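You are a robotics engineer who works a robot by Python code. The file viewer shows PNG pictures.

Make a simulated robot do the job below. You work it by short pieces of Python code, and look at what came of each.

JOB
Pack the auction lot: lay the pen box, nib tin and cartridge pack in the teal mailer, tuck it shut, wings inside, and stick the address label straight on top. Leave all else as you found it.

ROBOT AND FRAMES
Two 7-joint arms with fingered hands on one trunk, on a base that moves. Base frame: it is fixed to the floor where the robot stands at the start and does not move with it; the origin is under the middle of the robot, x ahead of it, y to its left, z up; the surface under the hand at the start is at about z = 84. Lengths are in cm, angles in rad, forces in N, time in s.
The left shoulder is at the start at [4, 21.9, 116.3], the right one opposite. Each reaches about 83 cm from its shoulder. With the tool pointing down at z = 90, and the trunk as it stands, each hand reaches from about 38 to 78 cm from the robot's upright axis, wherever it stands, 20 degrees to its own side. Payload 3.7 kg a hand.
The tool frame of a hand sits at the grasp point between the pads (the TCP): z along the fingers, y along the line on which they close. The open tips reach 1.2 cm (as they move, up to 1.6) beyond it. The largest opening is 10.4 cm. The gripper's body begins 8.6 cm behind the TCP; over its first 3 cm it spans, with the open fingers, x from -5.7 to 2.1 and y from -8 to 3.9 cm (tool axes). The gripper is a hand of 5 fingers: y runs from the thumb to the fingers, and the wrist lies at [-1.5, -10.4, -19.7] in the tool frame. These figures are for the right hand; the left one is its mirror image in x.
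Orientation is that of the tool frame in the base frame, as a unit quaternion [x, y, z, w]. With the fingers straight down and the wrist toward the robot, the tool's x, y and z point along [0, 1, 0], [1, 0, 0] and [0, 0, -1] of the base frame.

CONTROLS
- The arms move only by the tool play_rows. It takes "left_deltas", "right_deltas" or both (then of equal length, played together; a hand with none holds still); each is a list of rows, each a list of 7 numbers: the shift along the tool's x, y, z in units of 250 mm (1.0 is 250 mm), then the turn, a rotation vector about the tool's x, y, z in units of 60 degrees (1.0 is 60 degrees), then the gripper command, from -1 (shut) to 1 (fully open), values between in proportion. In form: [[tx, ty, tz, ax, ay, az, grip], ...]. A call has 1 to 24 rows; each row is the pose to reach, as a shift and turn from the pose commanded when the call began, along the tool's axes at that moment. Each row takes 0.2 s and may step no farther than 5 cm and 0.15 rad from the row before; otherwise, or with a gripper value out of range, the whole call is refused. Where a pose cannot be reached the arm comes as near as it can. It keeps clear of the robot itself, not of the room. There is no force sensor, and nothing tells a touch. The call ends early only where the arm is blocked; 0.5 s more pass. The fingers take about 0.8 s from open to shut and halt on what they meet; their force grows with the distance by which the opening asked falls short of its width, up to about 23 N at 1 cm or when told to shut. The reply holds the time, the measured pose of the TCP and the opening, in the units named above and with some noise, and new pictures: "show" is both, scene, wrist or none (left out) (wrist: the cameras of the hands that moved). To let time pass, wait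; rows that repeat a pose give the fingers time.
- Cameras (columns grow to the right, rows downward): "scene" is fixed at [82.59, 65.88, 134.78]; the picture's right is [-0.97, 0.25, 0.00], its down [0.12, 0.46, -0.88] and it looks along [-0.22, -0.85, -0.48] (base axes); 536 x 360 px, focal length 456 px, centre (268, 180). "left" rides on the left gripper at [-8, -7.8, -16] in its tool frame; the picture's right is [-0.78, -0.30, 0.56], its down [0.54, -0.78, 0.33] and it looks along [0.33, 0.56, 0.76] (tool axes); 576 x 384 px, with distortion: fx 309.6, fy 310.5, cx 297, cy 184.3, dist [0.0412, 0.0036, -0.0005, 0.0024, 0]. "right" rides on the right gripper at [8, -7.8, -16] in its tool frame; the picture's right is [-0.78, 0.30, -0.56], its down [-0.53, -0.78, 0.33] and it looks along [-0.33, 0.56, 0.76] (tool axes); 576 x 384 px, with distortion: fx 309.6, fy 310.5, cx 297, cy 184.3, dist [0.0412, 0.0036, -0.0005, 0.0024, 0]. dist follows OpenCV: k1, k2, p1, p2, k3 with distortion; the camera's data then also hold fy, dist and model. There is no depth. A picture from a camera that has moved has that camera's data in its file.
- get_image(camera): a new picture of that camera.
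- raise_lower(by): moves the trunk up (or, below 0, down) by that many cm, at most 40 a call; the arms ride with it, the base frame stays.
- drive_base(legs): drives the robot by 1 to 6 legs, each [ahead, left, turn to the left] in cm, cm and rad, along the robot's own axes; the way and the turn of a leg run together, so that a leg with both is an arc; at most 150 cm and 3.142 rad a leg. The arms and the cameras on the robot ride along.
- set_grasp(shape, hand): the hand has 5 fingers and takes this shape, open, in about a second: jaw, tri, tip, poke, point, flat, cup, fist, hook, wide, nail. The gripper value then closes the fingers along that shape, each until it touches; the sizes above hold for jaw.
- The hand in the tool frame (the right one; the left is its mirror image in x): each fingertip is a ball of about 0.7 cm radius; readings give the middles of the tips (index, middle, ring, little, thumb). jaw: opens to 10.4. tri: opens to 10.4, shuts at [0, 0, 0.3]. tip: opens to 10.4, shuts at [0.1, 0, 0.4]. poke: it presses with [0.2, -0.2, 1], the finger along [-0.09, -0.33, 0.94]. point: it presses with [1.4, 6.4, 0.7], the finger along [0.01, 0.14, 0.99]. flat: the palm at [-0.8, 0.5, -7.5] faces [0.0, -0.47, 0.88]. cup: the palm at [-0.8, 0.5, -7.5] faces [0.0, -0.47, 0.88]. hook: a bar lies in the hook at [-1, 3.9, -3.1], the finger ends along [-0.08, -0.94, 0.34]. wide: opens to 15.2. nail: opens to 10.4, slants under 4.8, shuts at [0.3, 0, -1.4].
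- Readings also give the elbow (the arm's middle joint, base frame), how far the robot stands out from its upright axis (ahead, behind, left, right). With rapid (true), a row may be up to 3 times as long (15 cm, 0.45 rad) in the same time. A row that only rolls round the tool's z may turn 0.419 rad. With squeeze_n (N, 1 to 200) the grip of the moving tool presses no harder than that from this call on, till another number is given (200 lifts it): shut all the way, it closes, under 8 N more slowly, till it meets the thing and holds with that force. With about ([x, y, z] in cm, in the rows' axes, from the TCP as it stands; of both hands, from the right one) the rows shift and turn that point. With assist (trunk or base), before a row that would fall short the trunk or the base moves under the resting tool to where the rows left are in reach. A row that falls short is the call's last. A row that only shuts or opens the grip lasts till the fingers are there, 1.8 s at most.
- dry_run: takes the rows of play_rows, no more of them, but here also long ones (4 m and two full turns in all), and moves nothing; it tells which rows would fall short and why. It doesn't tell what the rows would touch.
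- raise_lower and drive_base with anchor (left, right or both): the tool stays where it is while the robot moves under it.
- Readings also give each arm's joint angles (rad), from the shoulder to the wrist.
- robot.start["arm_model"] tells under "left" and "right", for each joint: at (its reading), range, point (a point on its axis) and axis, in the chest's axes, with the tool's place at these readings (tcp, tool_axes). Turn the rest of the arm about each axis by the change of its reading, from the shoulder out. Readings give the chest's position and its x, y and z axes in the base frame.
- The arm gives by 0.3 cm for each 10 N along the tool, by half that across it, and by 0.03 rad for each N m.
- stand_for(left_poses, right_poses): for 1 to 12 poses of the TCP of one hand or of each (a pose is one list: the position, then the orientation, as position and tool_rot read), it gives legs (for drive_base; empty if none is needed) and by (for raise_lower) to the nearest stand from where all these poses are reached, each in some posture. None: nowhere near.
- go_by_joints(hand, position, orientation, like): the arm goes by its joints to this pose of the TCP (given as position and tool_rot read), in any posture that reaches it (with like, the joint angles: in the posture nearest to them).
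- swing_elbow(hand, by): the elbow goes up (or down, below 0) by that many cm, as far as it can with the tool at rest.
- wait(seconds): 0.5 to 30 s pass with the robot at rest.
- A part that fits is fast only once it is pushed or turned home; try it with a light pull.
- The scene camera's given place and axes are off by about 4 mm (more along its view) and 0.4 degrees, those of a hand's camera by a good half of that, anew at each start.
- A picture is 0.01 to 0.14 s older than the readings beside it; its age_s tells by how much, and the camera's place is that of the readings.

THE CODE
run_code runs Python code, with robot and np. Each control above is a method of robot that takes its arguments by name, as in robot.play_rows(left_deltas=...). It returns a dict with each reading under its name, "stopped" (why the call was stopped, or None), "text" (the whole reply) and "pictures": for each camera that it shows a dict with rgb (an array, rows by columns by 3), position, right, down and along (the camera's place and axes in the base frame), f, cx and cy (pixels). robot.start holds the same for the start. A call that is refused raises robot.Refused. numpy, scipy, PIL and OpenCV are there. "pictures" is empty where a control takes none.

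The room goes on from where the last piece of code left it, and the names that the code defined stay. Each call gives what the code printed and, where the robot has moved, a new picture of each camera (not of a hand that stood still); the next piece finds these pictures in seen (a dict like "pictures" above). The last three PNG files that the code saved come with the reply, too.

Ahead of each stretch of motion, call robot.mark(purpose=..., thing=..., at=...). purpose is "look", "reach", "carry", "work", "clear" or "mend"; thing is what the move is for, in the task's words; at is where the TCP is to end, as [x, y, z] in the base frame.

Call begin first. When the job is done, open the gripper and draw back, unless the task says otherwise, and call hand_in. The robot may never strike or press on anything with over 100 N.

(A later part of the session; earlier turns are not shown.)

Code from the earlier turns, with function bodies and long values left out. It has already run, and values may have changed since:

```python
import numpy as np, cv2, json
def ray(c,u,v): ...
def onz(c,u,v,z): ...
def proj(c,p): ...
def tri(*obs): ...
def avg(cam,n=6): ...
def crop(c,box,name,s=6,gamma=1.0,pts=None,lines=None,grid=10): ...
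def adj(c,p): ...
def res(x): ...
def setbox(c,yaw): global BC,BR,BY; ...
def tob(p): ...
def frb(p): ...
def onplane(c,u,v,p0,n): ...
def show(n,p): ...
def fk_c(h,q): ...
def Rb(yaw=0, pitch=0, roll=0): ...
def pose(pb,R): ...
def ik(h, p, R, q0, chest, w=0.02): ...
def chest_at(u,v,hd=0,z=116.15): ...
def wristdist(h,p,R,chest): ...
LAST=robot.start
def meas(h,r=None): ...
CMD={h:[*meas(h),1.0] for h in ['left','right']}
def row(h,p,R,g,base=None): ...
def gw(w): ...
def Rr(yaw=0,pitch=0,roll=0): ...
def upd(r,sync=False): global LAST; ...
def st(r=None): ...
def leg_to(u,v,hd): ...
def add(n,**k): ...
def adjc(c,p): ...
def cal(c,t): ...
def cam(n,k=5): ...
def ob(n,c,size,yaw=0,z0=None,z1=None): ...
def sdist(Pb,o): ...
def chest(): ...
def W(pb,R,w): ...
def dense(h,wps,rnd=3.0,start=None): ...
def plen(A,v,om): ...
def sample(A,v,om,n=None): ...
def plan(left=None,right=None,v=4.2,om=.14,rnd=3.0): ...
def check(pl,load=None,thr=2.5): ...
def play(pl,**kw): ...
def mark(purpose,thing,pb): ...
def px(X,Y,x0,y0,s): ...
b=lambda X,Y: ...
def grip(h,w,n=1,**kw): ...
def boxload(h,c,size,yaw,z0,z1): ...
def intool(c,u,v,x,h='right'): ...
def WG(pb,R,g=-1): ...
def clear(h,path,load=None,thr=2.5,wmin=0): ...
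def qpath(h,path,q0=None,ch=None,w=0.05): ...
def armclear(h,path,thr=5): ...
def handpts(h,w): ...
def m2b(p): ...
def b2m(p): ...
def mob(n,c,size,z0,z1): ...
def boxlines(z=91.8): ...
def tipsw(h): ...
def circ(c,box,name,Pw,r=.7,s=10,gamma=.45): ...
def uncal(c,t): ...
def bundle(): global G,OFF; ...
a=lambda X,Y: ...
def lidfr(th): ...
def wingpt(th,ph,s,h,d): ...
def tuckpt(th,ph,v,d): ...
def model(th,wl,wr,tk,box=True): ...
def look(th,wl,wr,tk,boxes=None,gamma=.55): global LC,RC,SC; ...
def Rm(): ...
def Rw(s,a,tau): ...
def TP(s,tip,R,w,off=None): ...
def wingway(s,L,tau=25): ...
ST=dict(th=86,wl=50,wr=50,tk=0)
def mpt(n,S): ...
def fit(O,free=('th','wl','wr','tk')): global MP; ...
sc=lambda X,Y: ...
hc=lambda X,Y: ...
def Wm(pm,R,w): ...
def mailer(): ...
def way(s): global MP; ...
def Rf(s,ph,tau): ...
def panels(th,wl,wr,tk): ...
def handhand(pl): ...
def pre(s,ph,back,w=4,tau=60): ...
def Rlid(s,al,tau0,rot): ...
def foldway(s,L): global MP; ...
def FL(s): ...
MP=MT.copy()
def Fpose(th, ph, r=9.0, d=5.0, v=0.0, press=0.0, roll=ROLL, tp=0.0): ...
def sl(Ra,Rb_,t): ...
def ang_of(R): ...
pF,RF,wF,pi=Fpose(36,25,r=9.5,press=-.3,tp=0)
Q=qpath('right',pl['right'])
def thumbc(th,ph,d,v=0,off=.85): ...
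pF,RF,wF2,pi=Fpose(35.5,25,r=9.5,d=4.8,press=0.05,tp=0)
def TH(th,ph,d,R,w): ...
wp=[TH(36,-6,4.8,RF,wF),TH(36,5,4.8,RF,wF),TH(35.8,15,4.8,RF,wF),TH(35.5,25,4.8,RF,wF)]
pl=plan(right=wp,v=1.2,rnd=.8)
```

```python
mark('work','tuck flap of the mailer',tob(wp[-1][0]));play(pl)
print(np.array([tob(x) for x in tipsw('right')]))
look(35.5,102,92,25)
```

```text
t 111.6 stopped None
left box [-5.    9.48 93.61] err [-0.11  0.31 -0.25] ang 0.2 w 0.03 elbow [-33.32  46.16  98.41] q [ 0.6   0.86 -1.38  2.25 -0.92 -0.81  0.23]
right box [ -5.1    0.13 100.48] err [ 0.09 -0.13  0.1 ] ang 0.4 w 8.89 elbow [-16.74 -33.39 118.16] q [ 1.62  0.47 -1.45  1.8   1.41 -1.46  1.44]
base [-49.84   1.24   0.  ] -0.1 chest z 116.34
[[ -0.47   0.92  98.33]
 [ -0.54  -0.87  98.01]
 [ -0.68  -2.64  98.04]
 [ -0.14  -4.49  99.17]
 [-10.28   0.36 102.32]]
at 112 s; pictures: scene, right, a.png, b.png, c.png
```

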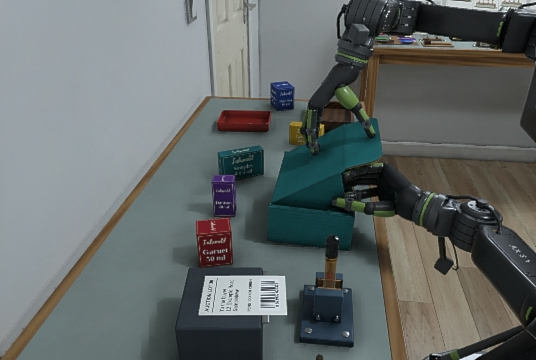

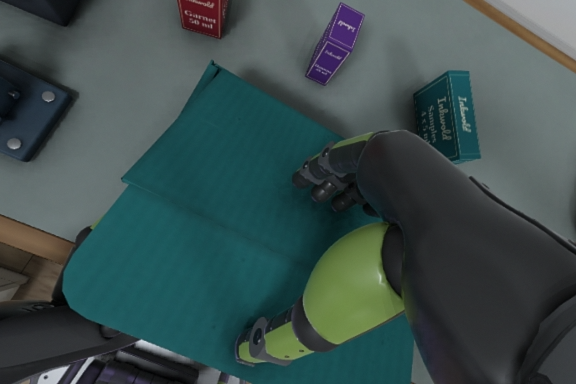

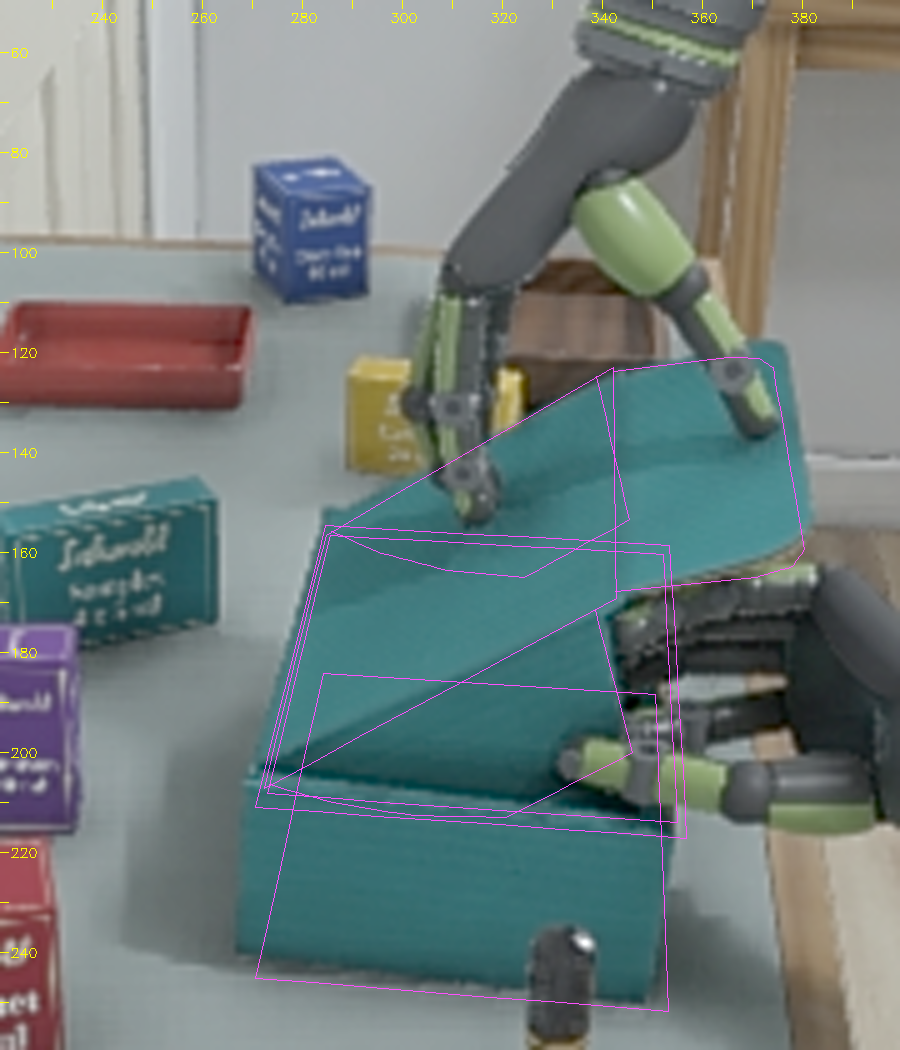

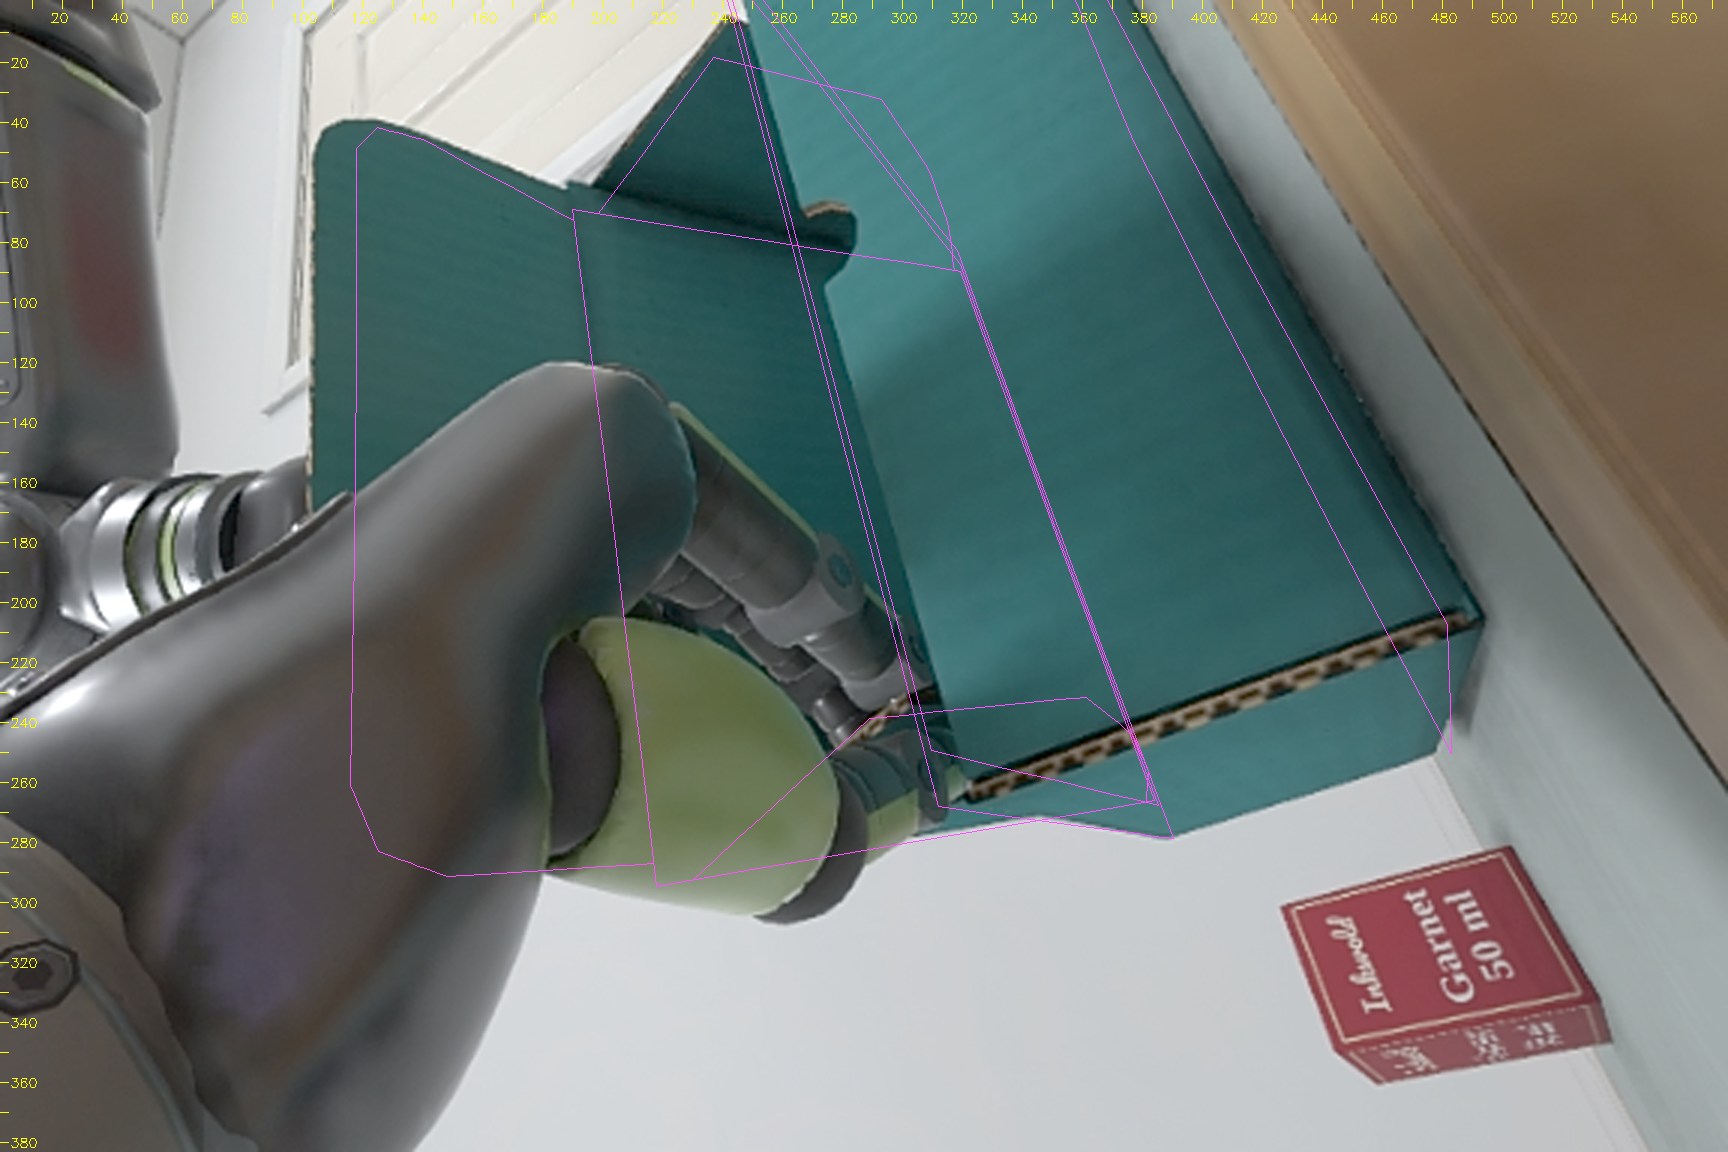

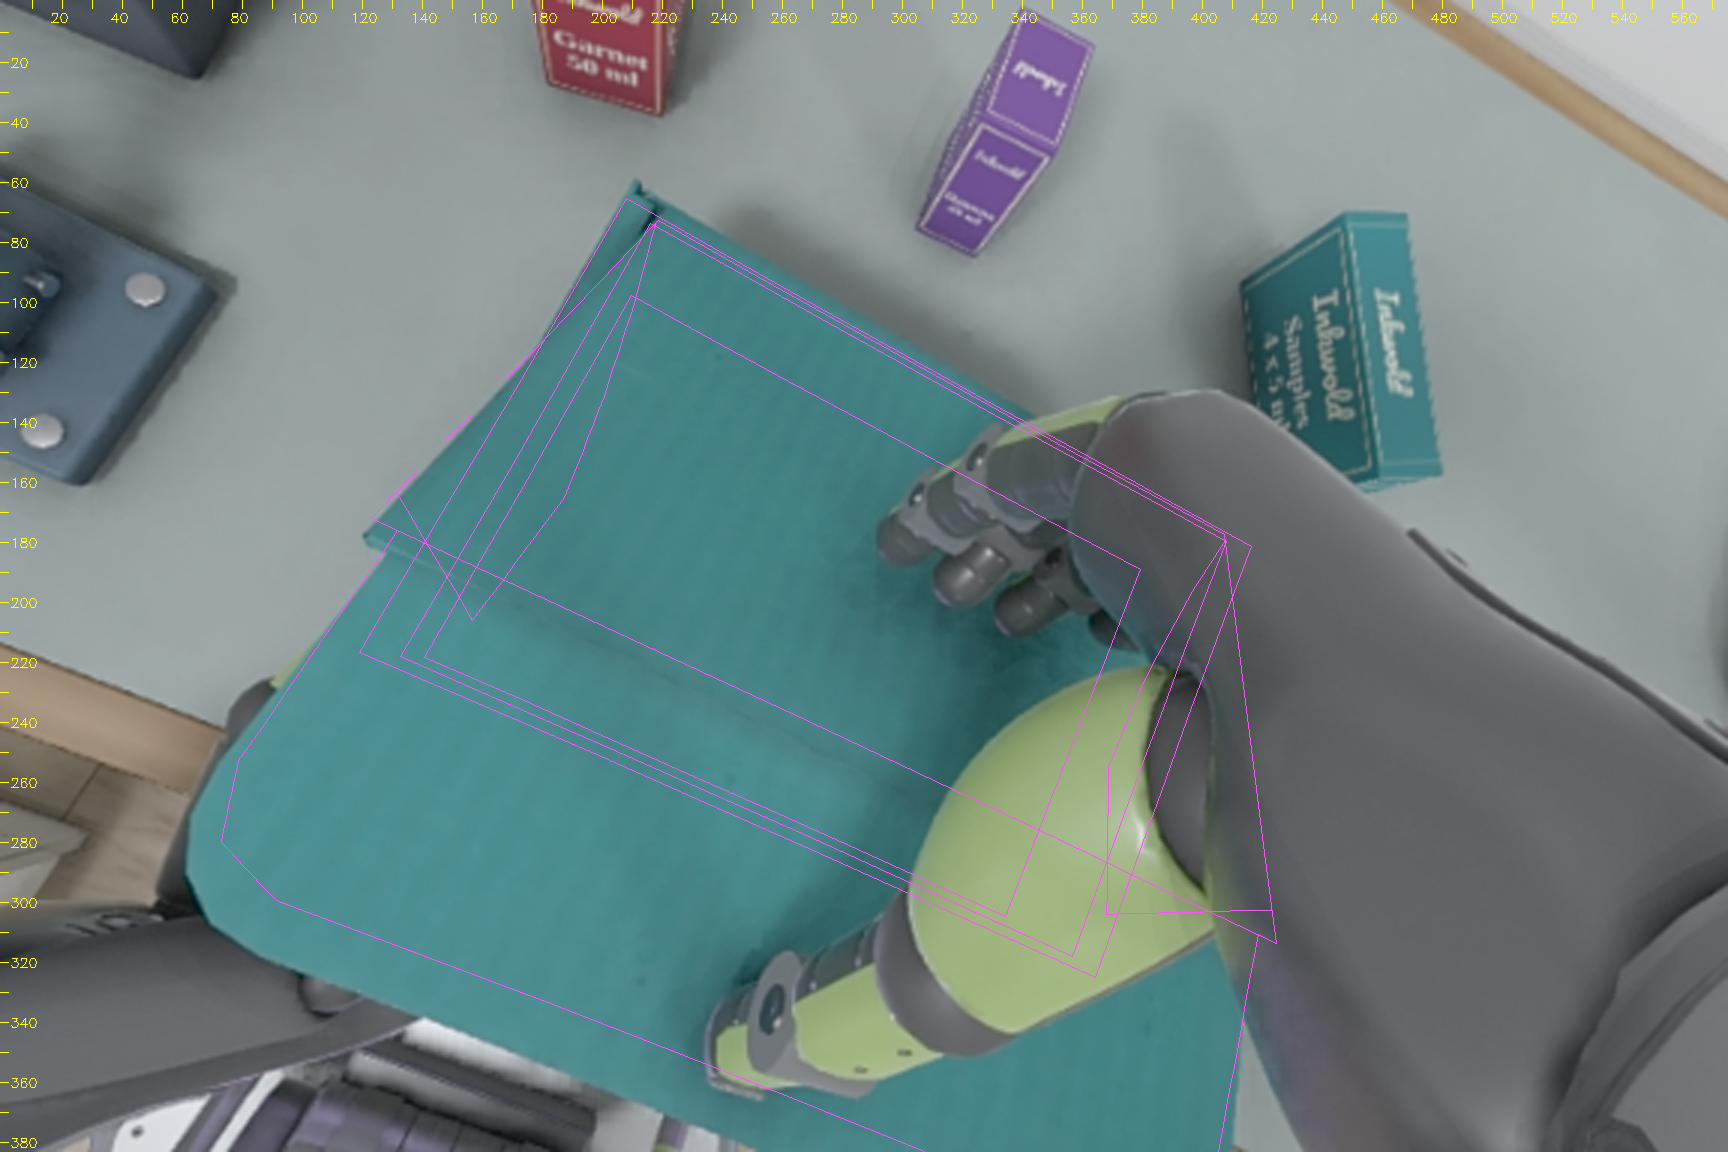

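```python
panels(34,92,92,22)
pL=tob(CMD['left'][0]);RL=CMD['left'][1];print(ang_of(RL))
RH=Rb(-86.5,0,0)
keep=list(CMD['left']);CMD['left'][2]=gw(2.0)
pH=np.array([8.9+MP[0],2.5,90.5])
wl=[W(pL+[-3.9,.3,0],RL,2.0),W([-8.9,15.5,94.6],Rb(-91,7,85),2.0),W([-4.5,18.5,98],Rb(-88,4,66),3),W([4,14,101.5],Rb(-87,0,28),5),W([9.2,4.5,98.5],RH,8),W(pH+[.9,0,3],RH,8)]
pl=plan(left=wl,rnd=1.6);check(pl,thr=3.0);armclear('left',pl['left'])
print(qpath('left',pl['left'])[:,[0,1,2,3,4,5,6,8]].round(2))
handhand({'right':[CMD['right']]*len(pl['left']),'left':pl['left']})
for th,ph in [(33,25),(30,60),(28,90),(27,113)]:
    p,R,w,pi=Fpose(th,ph,r=9,d=4.8);handhand({'right':[W(p,R,w)],'left':[W(pH,RH,8)]})
clear('left',[W(pH,RH,8)],None,3)
CMD['left']=keep
```

```text
[ 95.7 173.  -93.7]
rows 16
left clear {'front': (0.9, 0), 'sideL': (0.9, 0), 'lid': (1.2, 6), 'tuck': (1.0, 0), 'wingL': (-0.5, 0), 'purple': (1.5, 15), 'back': (1.7, 15)}
every row is in reach
left 
left arm {} ikerr 0.0 elbow end [-14.86  29.07 114.62] q [ 1.51  0.23 -1.57  0.88  2.07 -1.13 -0.99]
[[ 0.57  0.87 -1.4   2.3  -0.94 -0.84  0.21 28.66]
 [ 0.54  1.01 -1.4   2.37 -1.02 -0.77  0.32 26.89]
 [ 0.56  1.21 -1.34  2.38 -1.09 -0.59  0.56 26.53]
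 [ 0.77  1.27 -1.37  2.41 -0.67 -0.5   0.4  25.67]
 [ 1.05  1.31 -1.48  2.4  -0.17 -0.45  0.17 26.01]
 [ 1.34  1.26 -1.62  2.34  0.32 -0.46 -0.08 27.52]
 [ 1.54  1.17 -1.71  2.25  0.74 -0.49 -0.27 29.95]
 [ 1.66  1.07 -1.74  2.13  1.11 -0.54 -0.46 33.13]
 [ 1.7   0.97 -1.71  1.98  1.43 -0.64 -0.64 36.87]
 [ 1.7   0.87 -1.65  1.81  1.67 -0.76 -0.76 40.97]
 [ 1.68  0.73 -1.63  1.62  1.81 -0.87 -0.82 45.  ]
 [ 1.65  0.59 -1.6   1.41  1.93 -0.97 -0.86 49.13]
 [ 1.62  0.42 -1.57  1.15  2.03 -1.1  -0.92 53.39]
 [ 1.57  0.26 -1.55  0.89  2.09 -1.19 -0.98 56.79]
 [ 1.53  0.24 -1.57  0.89  2.07 -1.15 -0.99 56.81]
 [ 1.51  0.23 -1.57  0.88  2.07 -1.13 -0.99 56.86]]
hand-hand (np.float64(3.5), 11)
hand-hand (np.float64(3.9), 0)
hand-hand (np.float64(5.5), 0)
hand-hand (np.float64(6.2), 0)
hand-hand (np.float64(6.5), 0)
left clear {'sideL': (2.4, 0), 'purple': (1.7, 0), 'back': (0.1, 0), 'lid': (0.2, 0)}
at 112 s; pictures: scene
```

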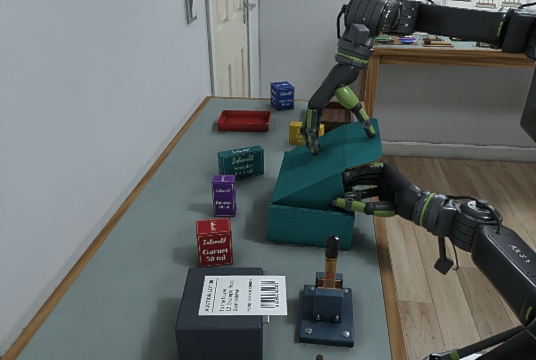

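```python
mark('clear','left wing of the mailer',pL+[-4.0,.4,0])
grip('left',2.0)
play(plan(left=[W(pL+[-4.0,.4,0.1],RL,2.0)]))
print(np.array([tob(x) for x in tipsw('right')]))
look(33,92,92,20)
```

```text
t 113.8 stopped None
left box [-4.9   9.26 93.86] err [-0.01  0.09 -0.  ] ang 0.2 w 2.03 elbow [-33.31  46.18  98.58] q [ 0.6   0.86 -1.38  2.25 -0.91 -0.81  0.23]
right box [ -5.12   0.29 100.43] err [0.08 0.03 0.05] ang 0.1 w 8.65 elbow [-16.74 -33.39 118.16] q [ 1.62  0.47 -1.45  1.8   1.41 -1.46  1.44]
base [-49.84   1.24   0.  ] -0.1 chest z 116.34
t 114.9 stopped None
left box [-8.82  9.82 94.13] err [0.07 0.25 0.17] ang 0.2 w 1.88 elbow [-35.01  46.9   98.73] q [ 0.54  0.91 -1.42  2.36 -0.99 -0.87  0.21]
right box [ -5.12   0.32 100.39] err [0.08 0.06 0.01] ang 0.3 w 8.89 elbow [-16.74 -33.39 118.16] q [ 1.62  0.47 -1.45  1.8   1.41 -1.46  1.44]
base [-49.84   1.25   0.  ] -0.1 chest z 116.41
[[ -0.47   1.1   98.27]
 [ -0.54  -0.69  97.95]
 [ -0.68  -2.46  97.99]
 [ -0.15  -4.31  99.12]
 [-10.07   0.44 102.02]]
at 115 s; pictures: scene, left, a.png, b.png, c.png
```

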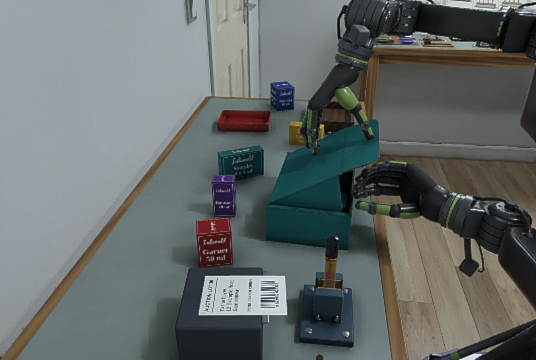

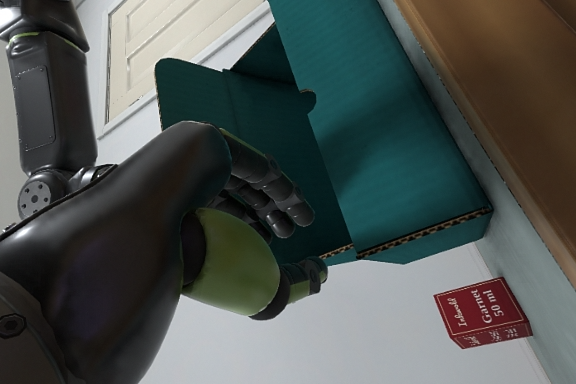

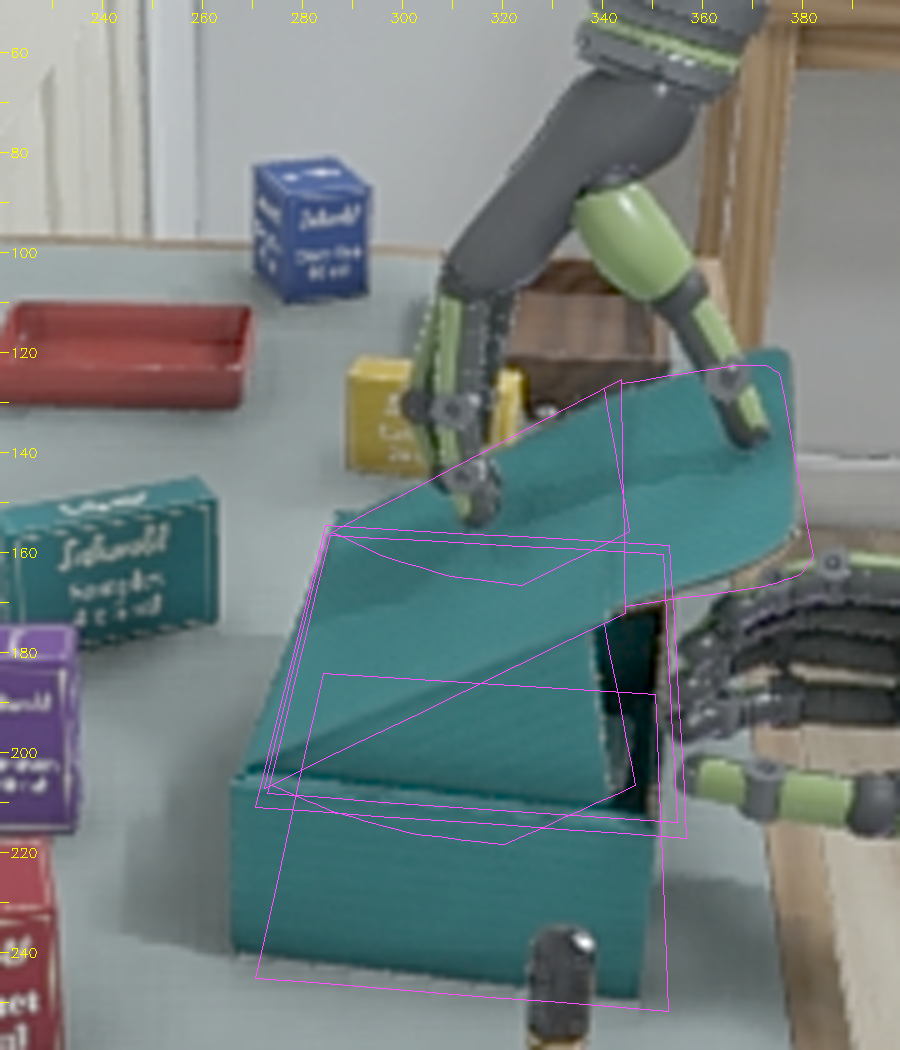

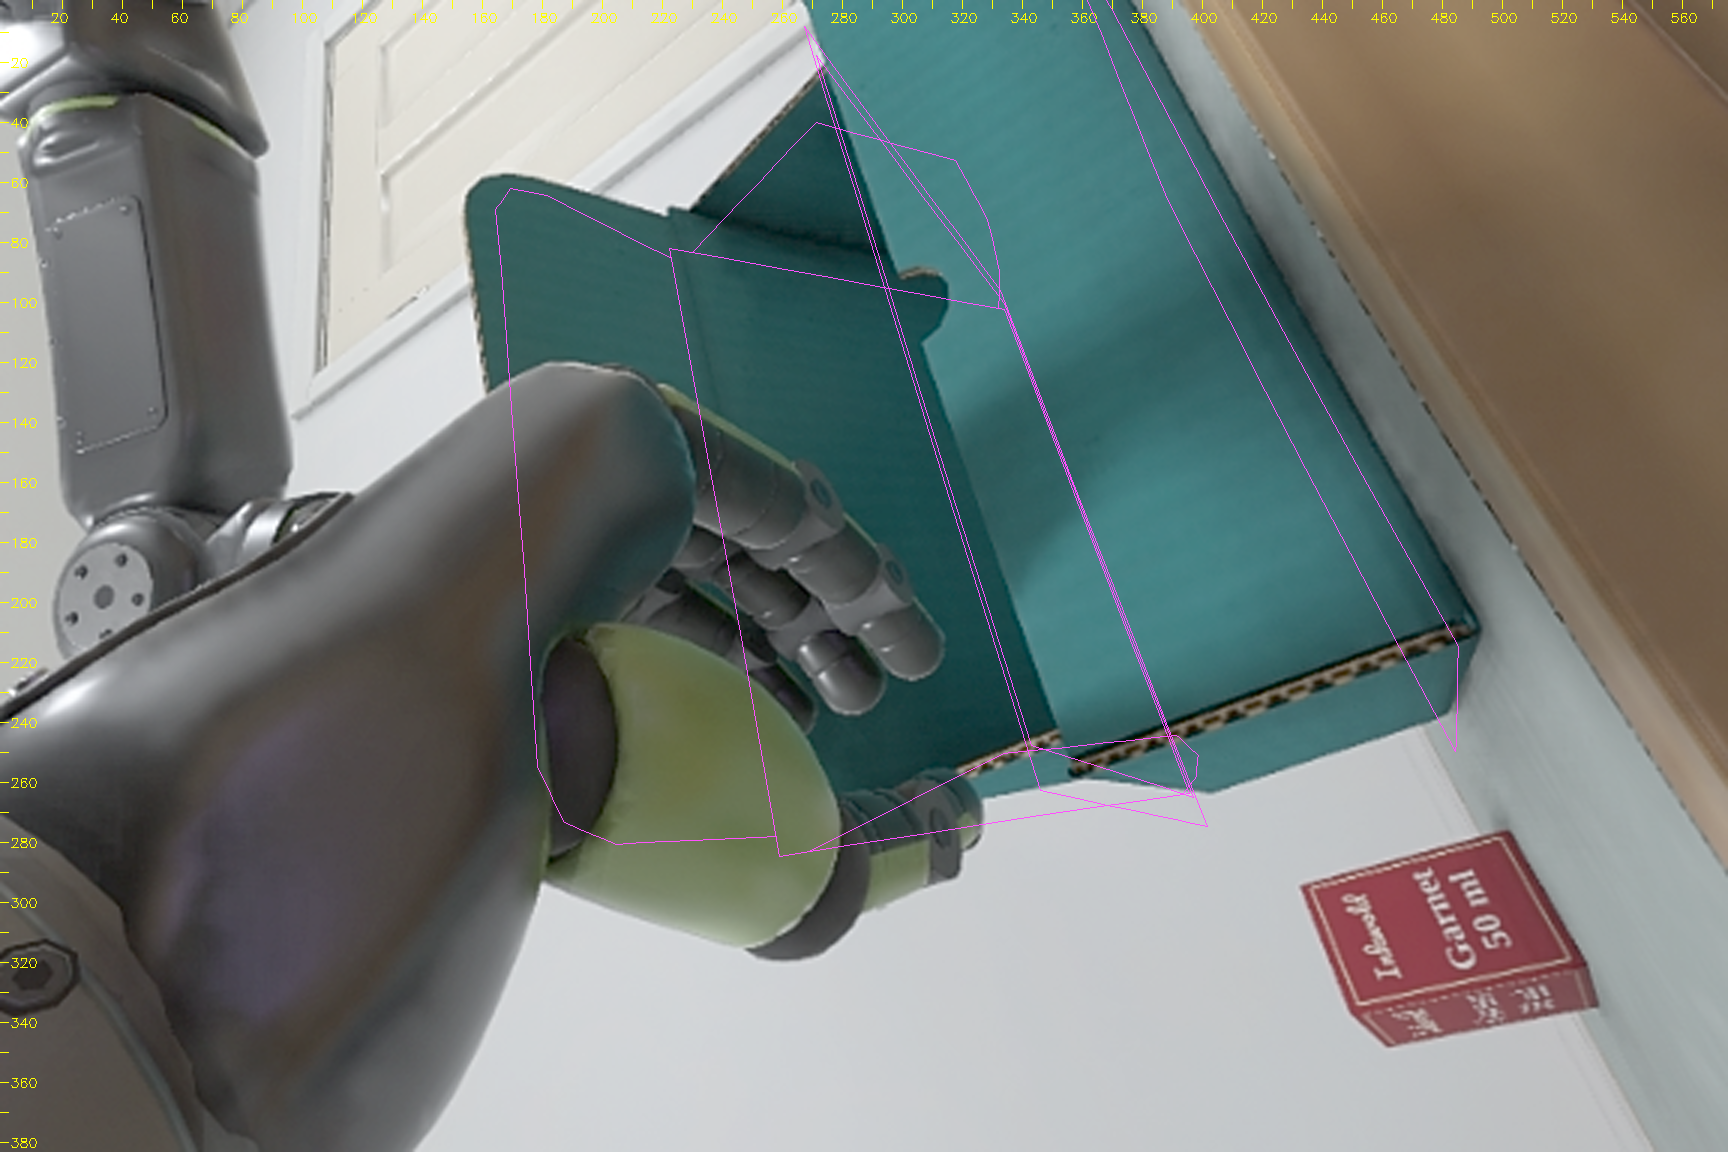

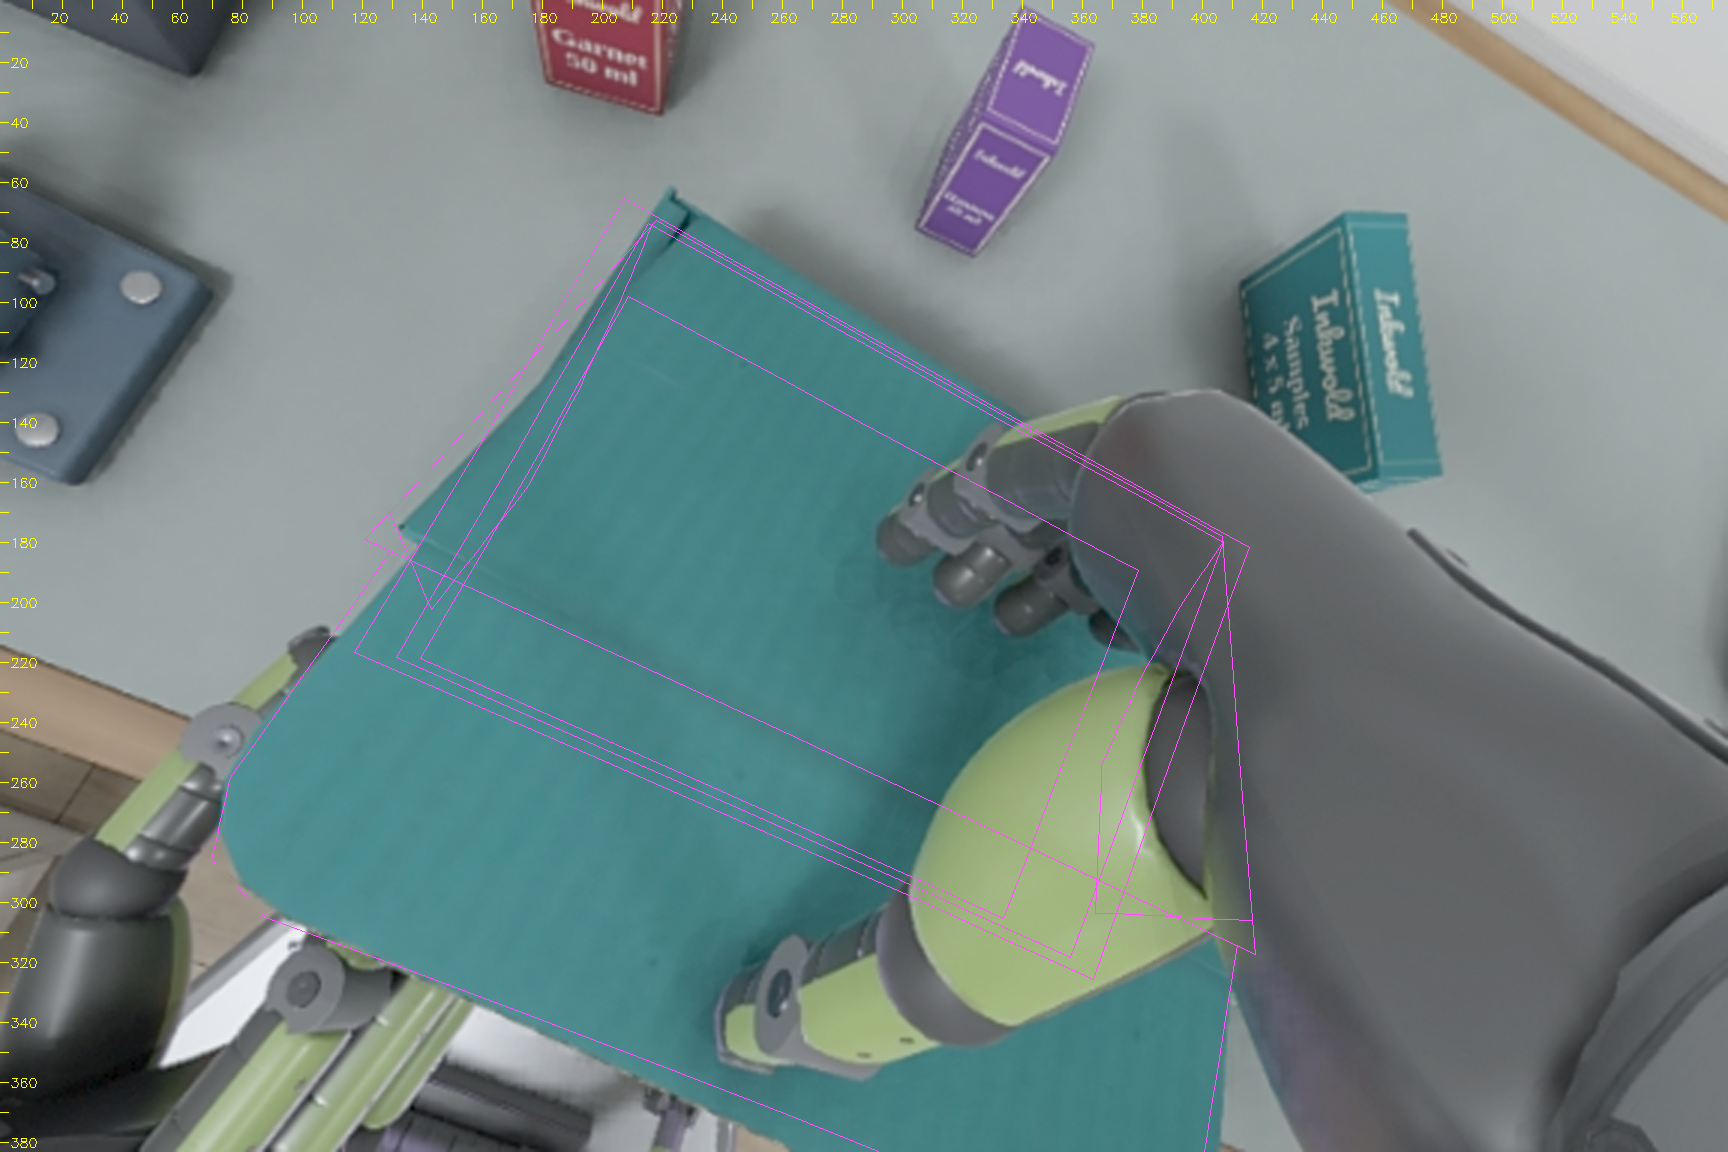

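```python
ST.update(th=34,wl=92,wr=92,tk=18)
O=[(SC,'LBt',sc(232,778)),(SC,'LBb',sc(233,950)),(SC,'LFb',sc(640,997)),(SC,'RBt',sc(335,512)),(SC,'lidL',sc(613,611)),
(RC,'LBt',hc(672,187)),(RC,'lidL',hc(400,528)),(LC,'LFb',hc(1478,628)),(LC,'LFt',hc(1068,778)),(LC,'LBb',hc(1450,708)),(LC,'LBt',hc(1212,792)),(LC,'lidR',hc(672,210))]
print(sc(232,778))
fit(O,free=('th',))
for nm in ['LBt','lidL','LBb','LFb']:
    oo=[(c,uv) for c,n,uv in O if n==nm]
    try: print(nm,b2m(tob(tri(oo)[0])))
    except Exception as e: print(e)
look(ST['th'],92,92,18)
```

```text
(265.9, 205.1)
MP [-0.67 -0.47 -3.29] {'th': np.float64(29.9), 'wl': 92, 'wr': 92, 'tk': 18} cost 8.1
tuple indices must be integers or slices, not str
not enough values to unpack (expected 3, got 2)
not enough values to unpack (expected 3, got 2)
not enough values to unpack (expected 3, got 2)
at 115 s; pictures: a.png, b.png, c.png
```

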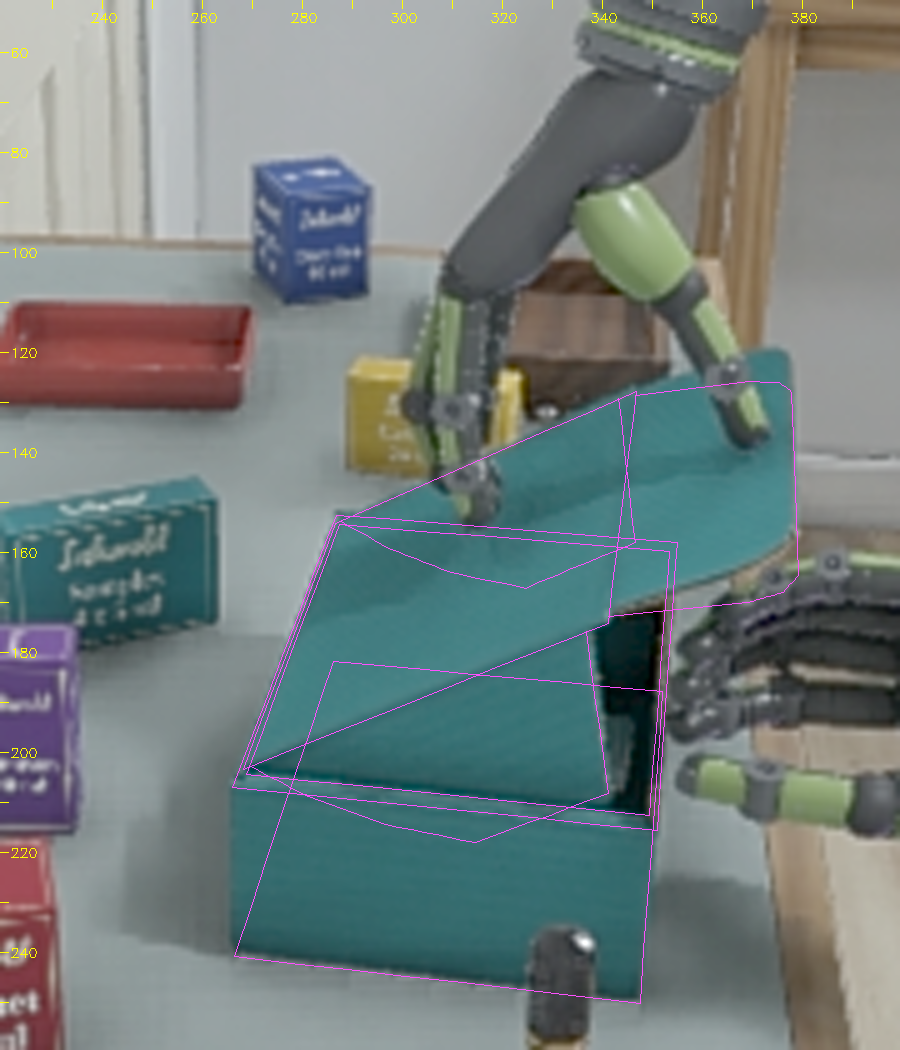

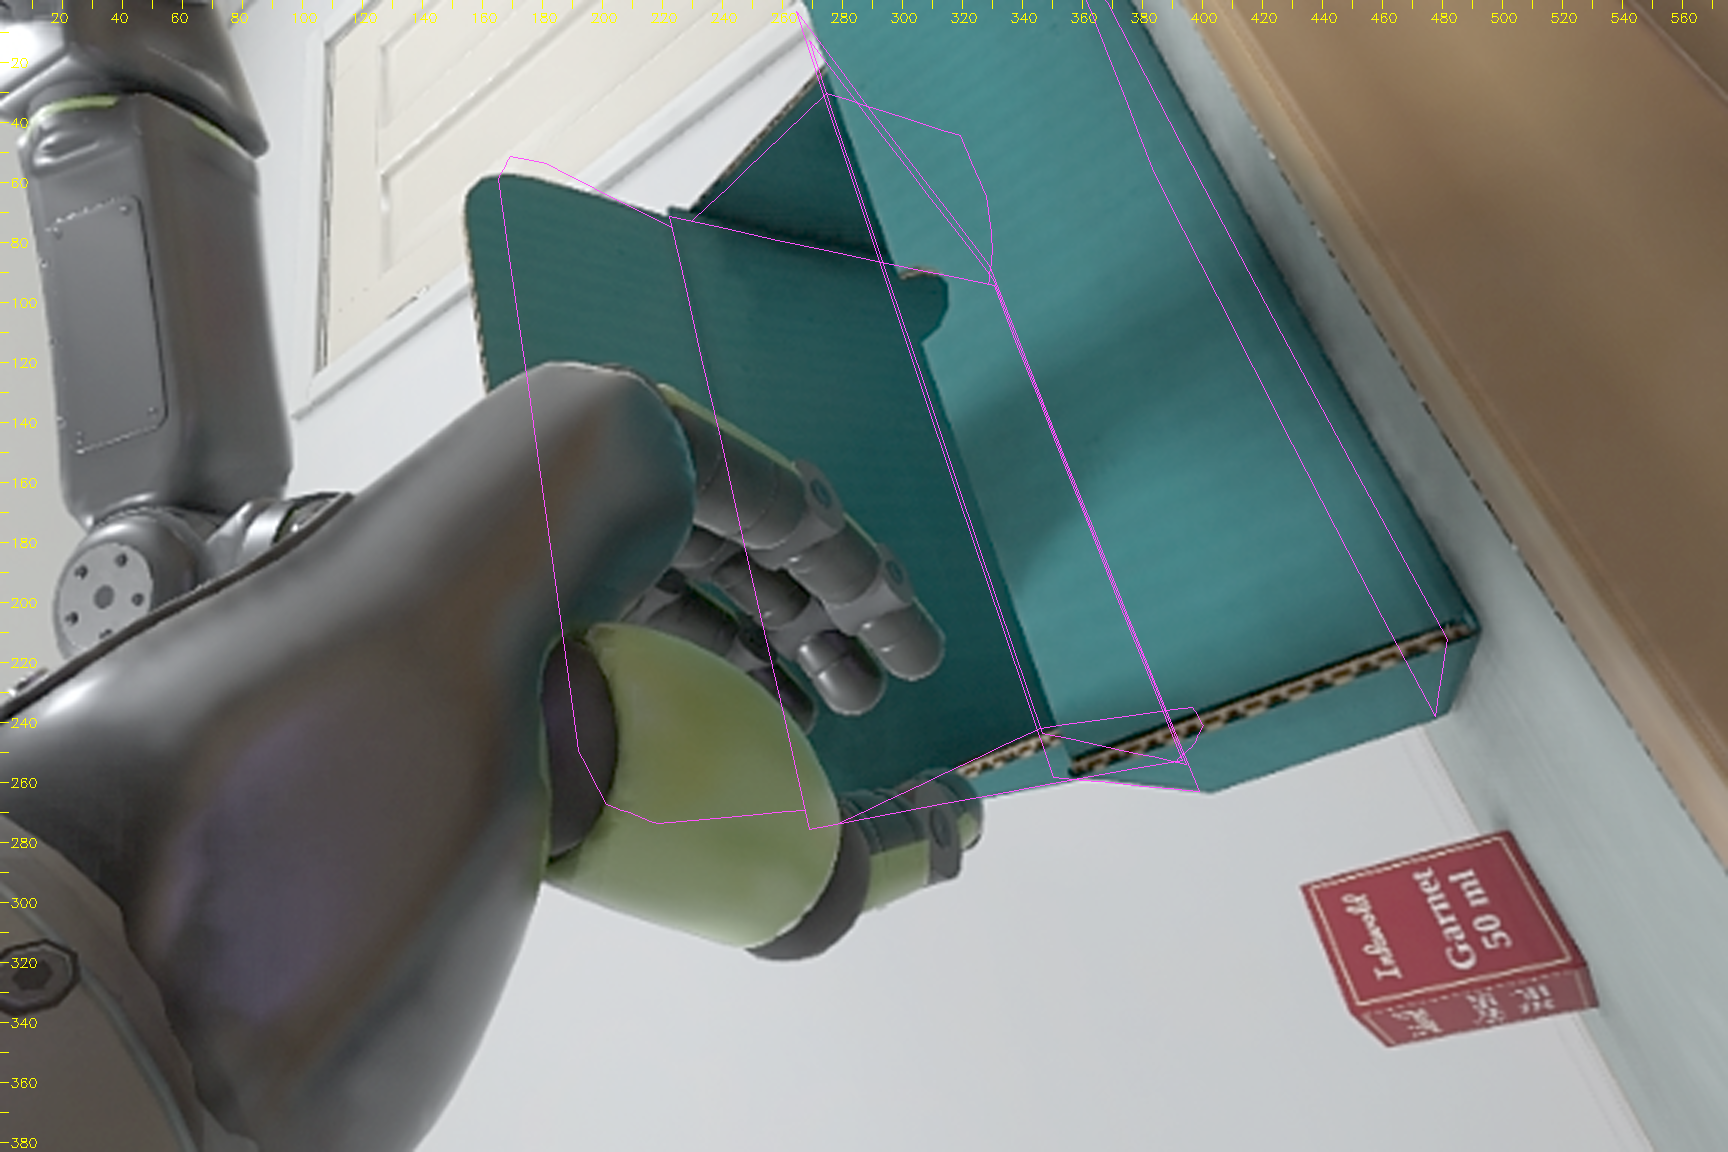

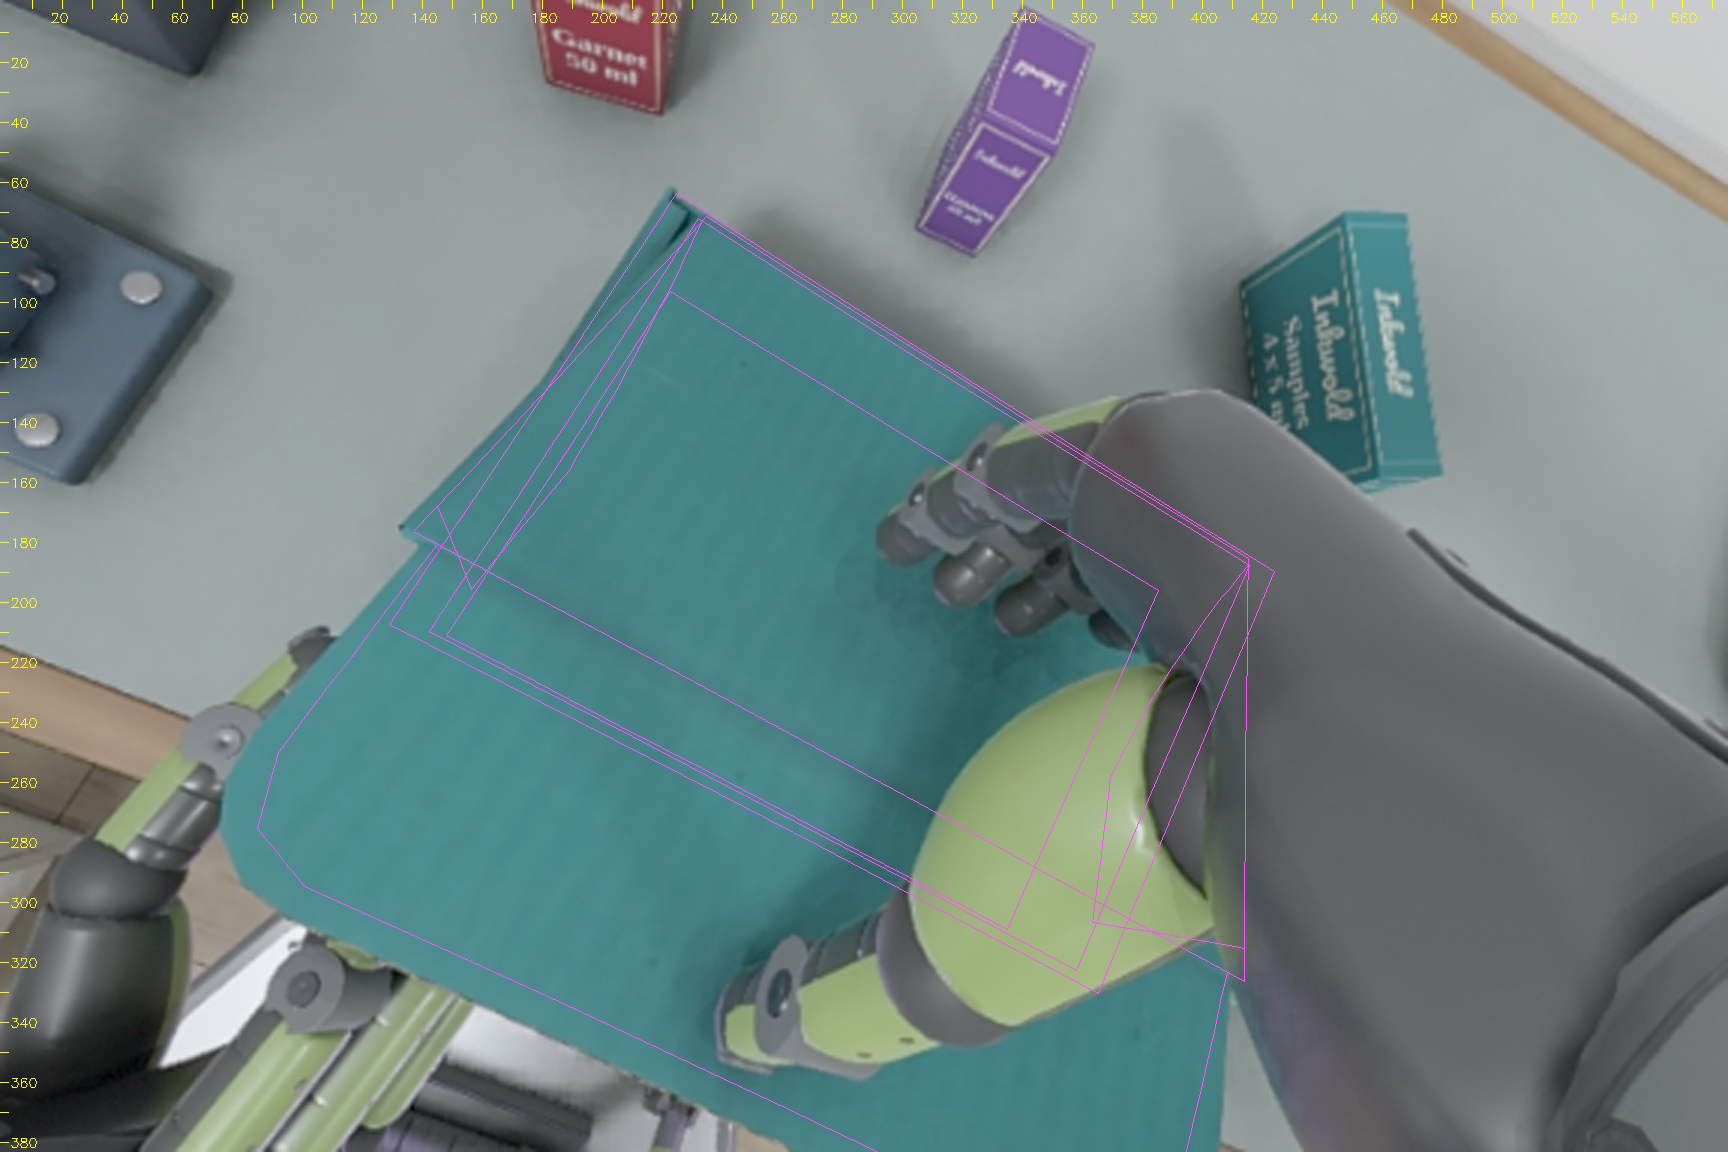

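```python
ST['tk']=8
def toolpt(c,h,uv,x):
    p,R=meas(h);o,d=ray(c,*uv);o=R.T@(o-p);d=R.T@d;t=(x-o[0])/d[0];return (o+t*d).round(2)
for nm,uv,x in [('PIP',(820,493),-1.65),('DIP',(893,575),-1.45),('tip',(912,648),-.6)]:
    print('L w2',nm,toolpt(LC,'left',hc(*uv),x))
for nm,uv,x in [('PIP',(838,568),-1.65),('DIP',(915,650),-1.45)]:
    print('L w0',nm,toolpt(LC,'left',hc(*uv),x))
for nm,uv,x in [('PIP',(980,455),1.65),('DIP',(918,497),1.45),('tip',(903,540),.7)]:
    print('R w8.8',nm,toolpt(RC,'right',hc(*uv),x))
for nm,uv,x in [('MCP',(485,165),1.5),('PIP',(453,410),1.65),('DIP',(470,470),1.45),('tip',(478,505),.7),('thIP',(730,380),.8),('thMP',(682,288),.8),('thtip',(747,428),0)]:
    print('R scene',nm,toolpt(SC,'right',sc(*uv),x))
print(np.array(LAST['left_fingertips']),np.array(LAST['right_fingertips']))
crop(SC,(290,70,390,170),'a.png',s=10,gamma=.55)
```

```text
L w2 PIP [-1.65  3.5  -3.42]
L w2 DIP [-1.45  2.54 -1.08]
L w2 tip [-0.6   1.68  0.39]
L w0 PIP [-1.65  1.55 -3.66]
L w0 DIP [-1.45  0.61 -1.31]
R w8.8 PIP [ 1.65  4.52 -3.88]
R w8.8 DIP [ 1.45  4.84 -1.35]
R w8.8 tip [0.7  4.85 0.26]
R scene MCP [  1.5    0.74 -12.04]
R scene PIP [ 1.65  4.49 -3.97]
R scene DIP [ 1.45  4.6  -1.61]
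R scene tip [ 0.7   4.86 -0.11]
R scene thIP [ 0.8  -5.29 -1.99]
R scene thMP [ 0.8  -4.58 -5.68]
R scene thtip [ 0.   -5.35  0.03]
[[-0.61  1.59  0.38]
 [ 1.05  1.65  0.43]
 [ 2.8   1.75 -0.01]
 [ 4.19  2.01 -1.25]
 [-0.06 -1.8   0.43]] [[ 0.72  5.1   0.47]
 [-1.1   5.15  0.41]
 [-2.83  5.02  0.06]
 [-4.38  5.11 -1.55]
 [ 0.04 -5.21  0.27]]
at 115 s; pictures: a.png
```

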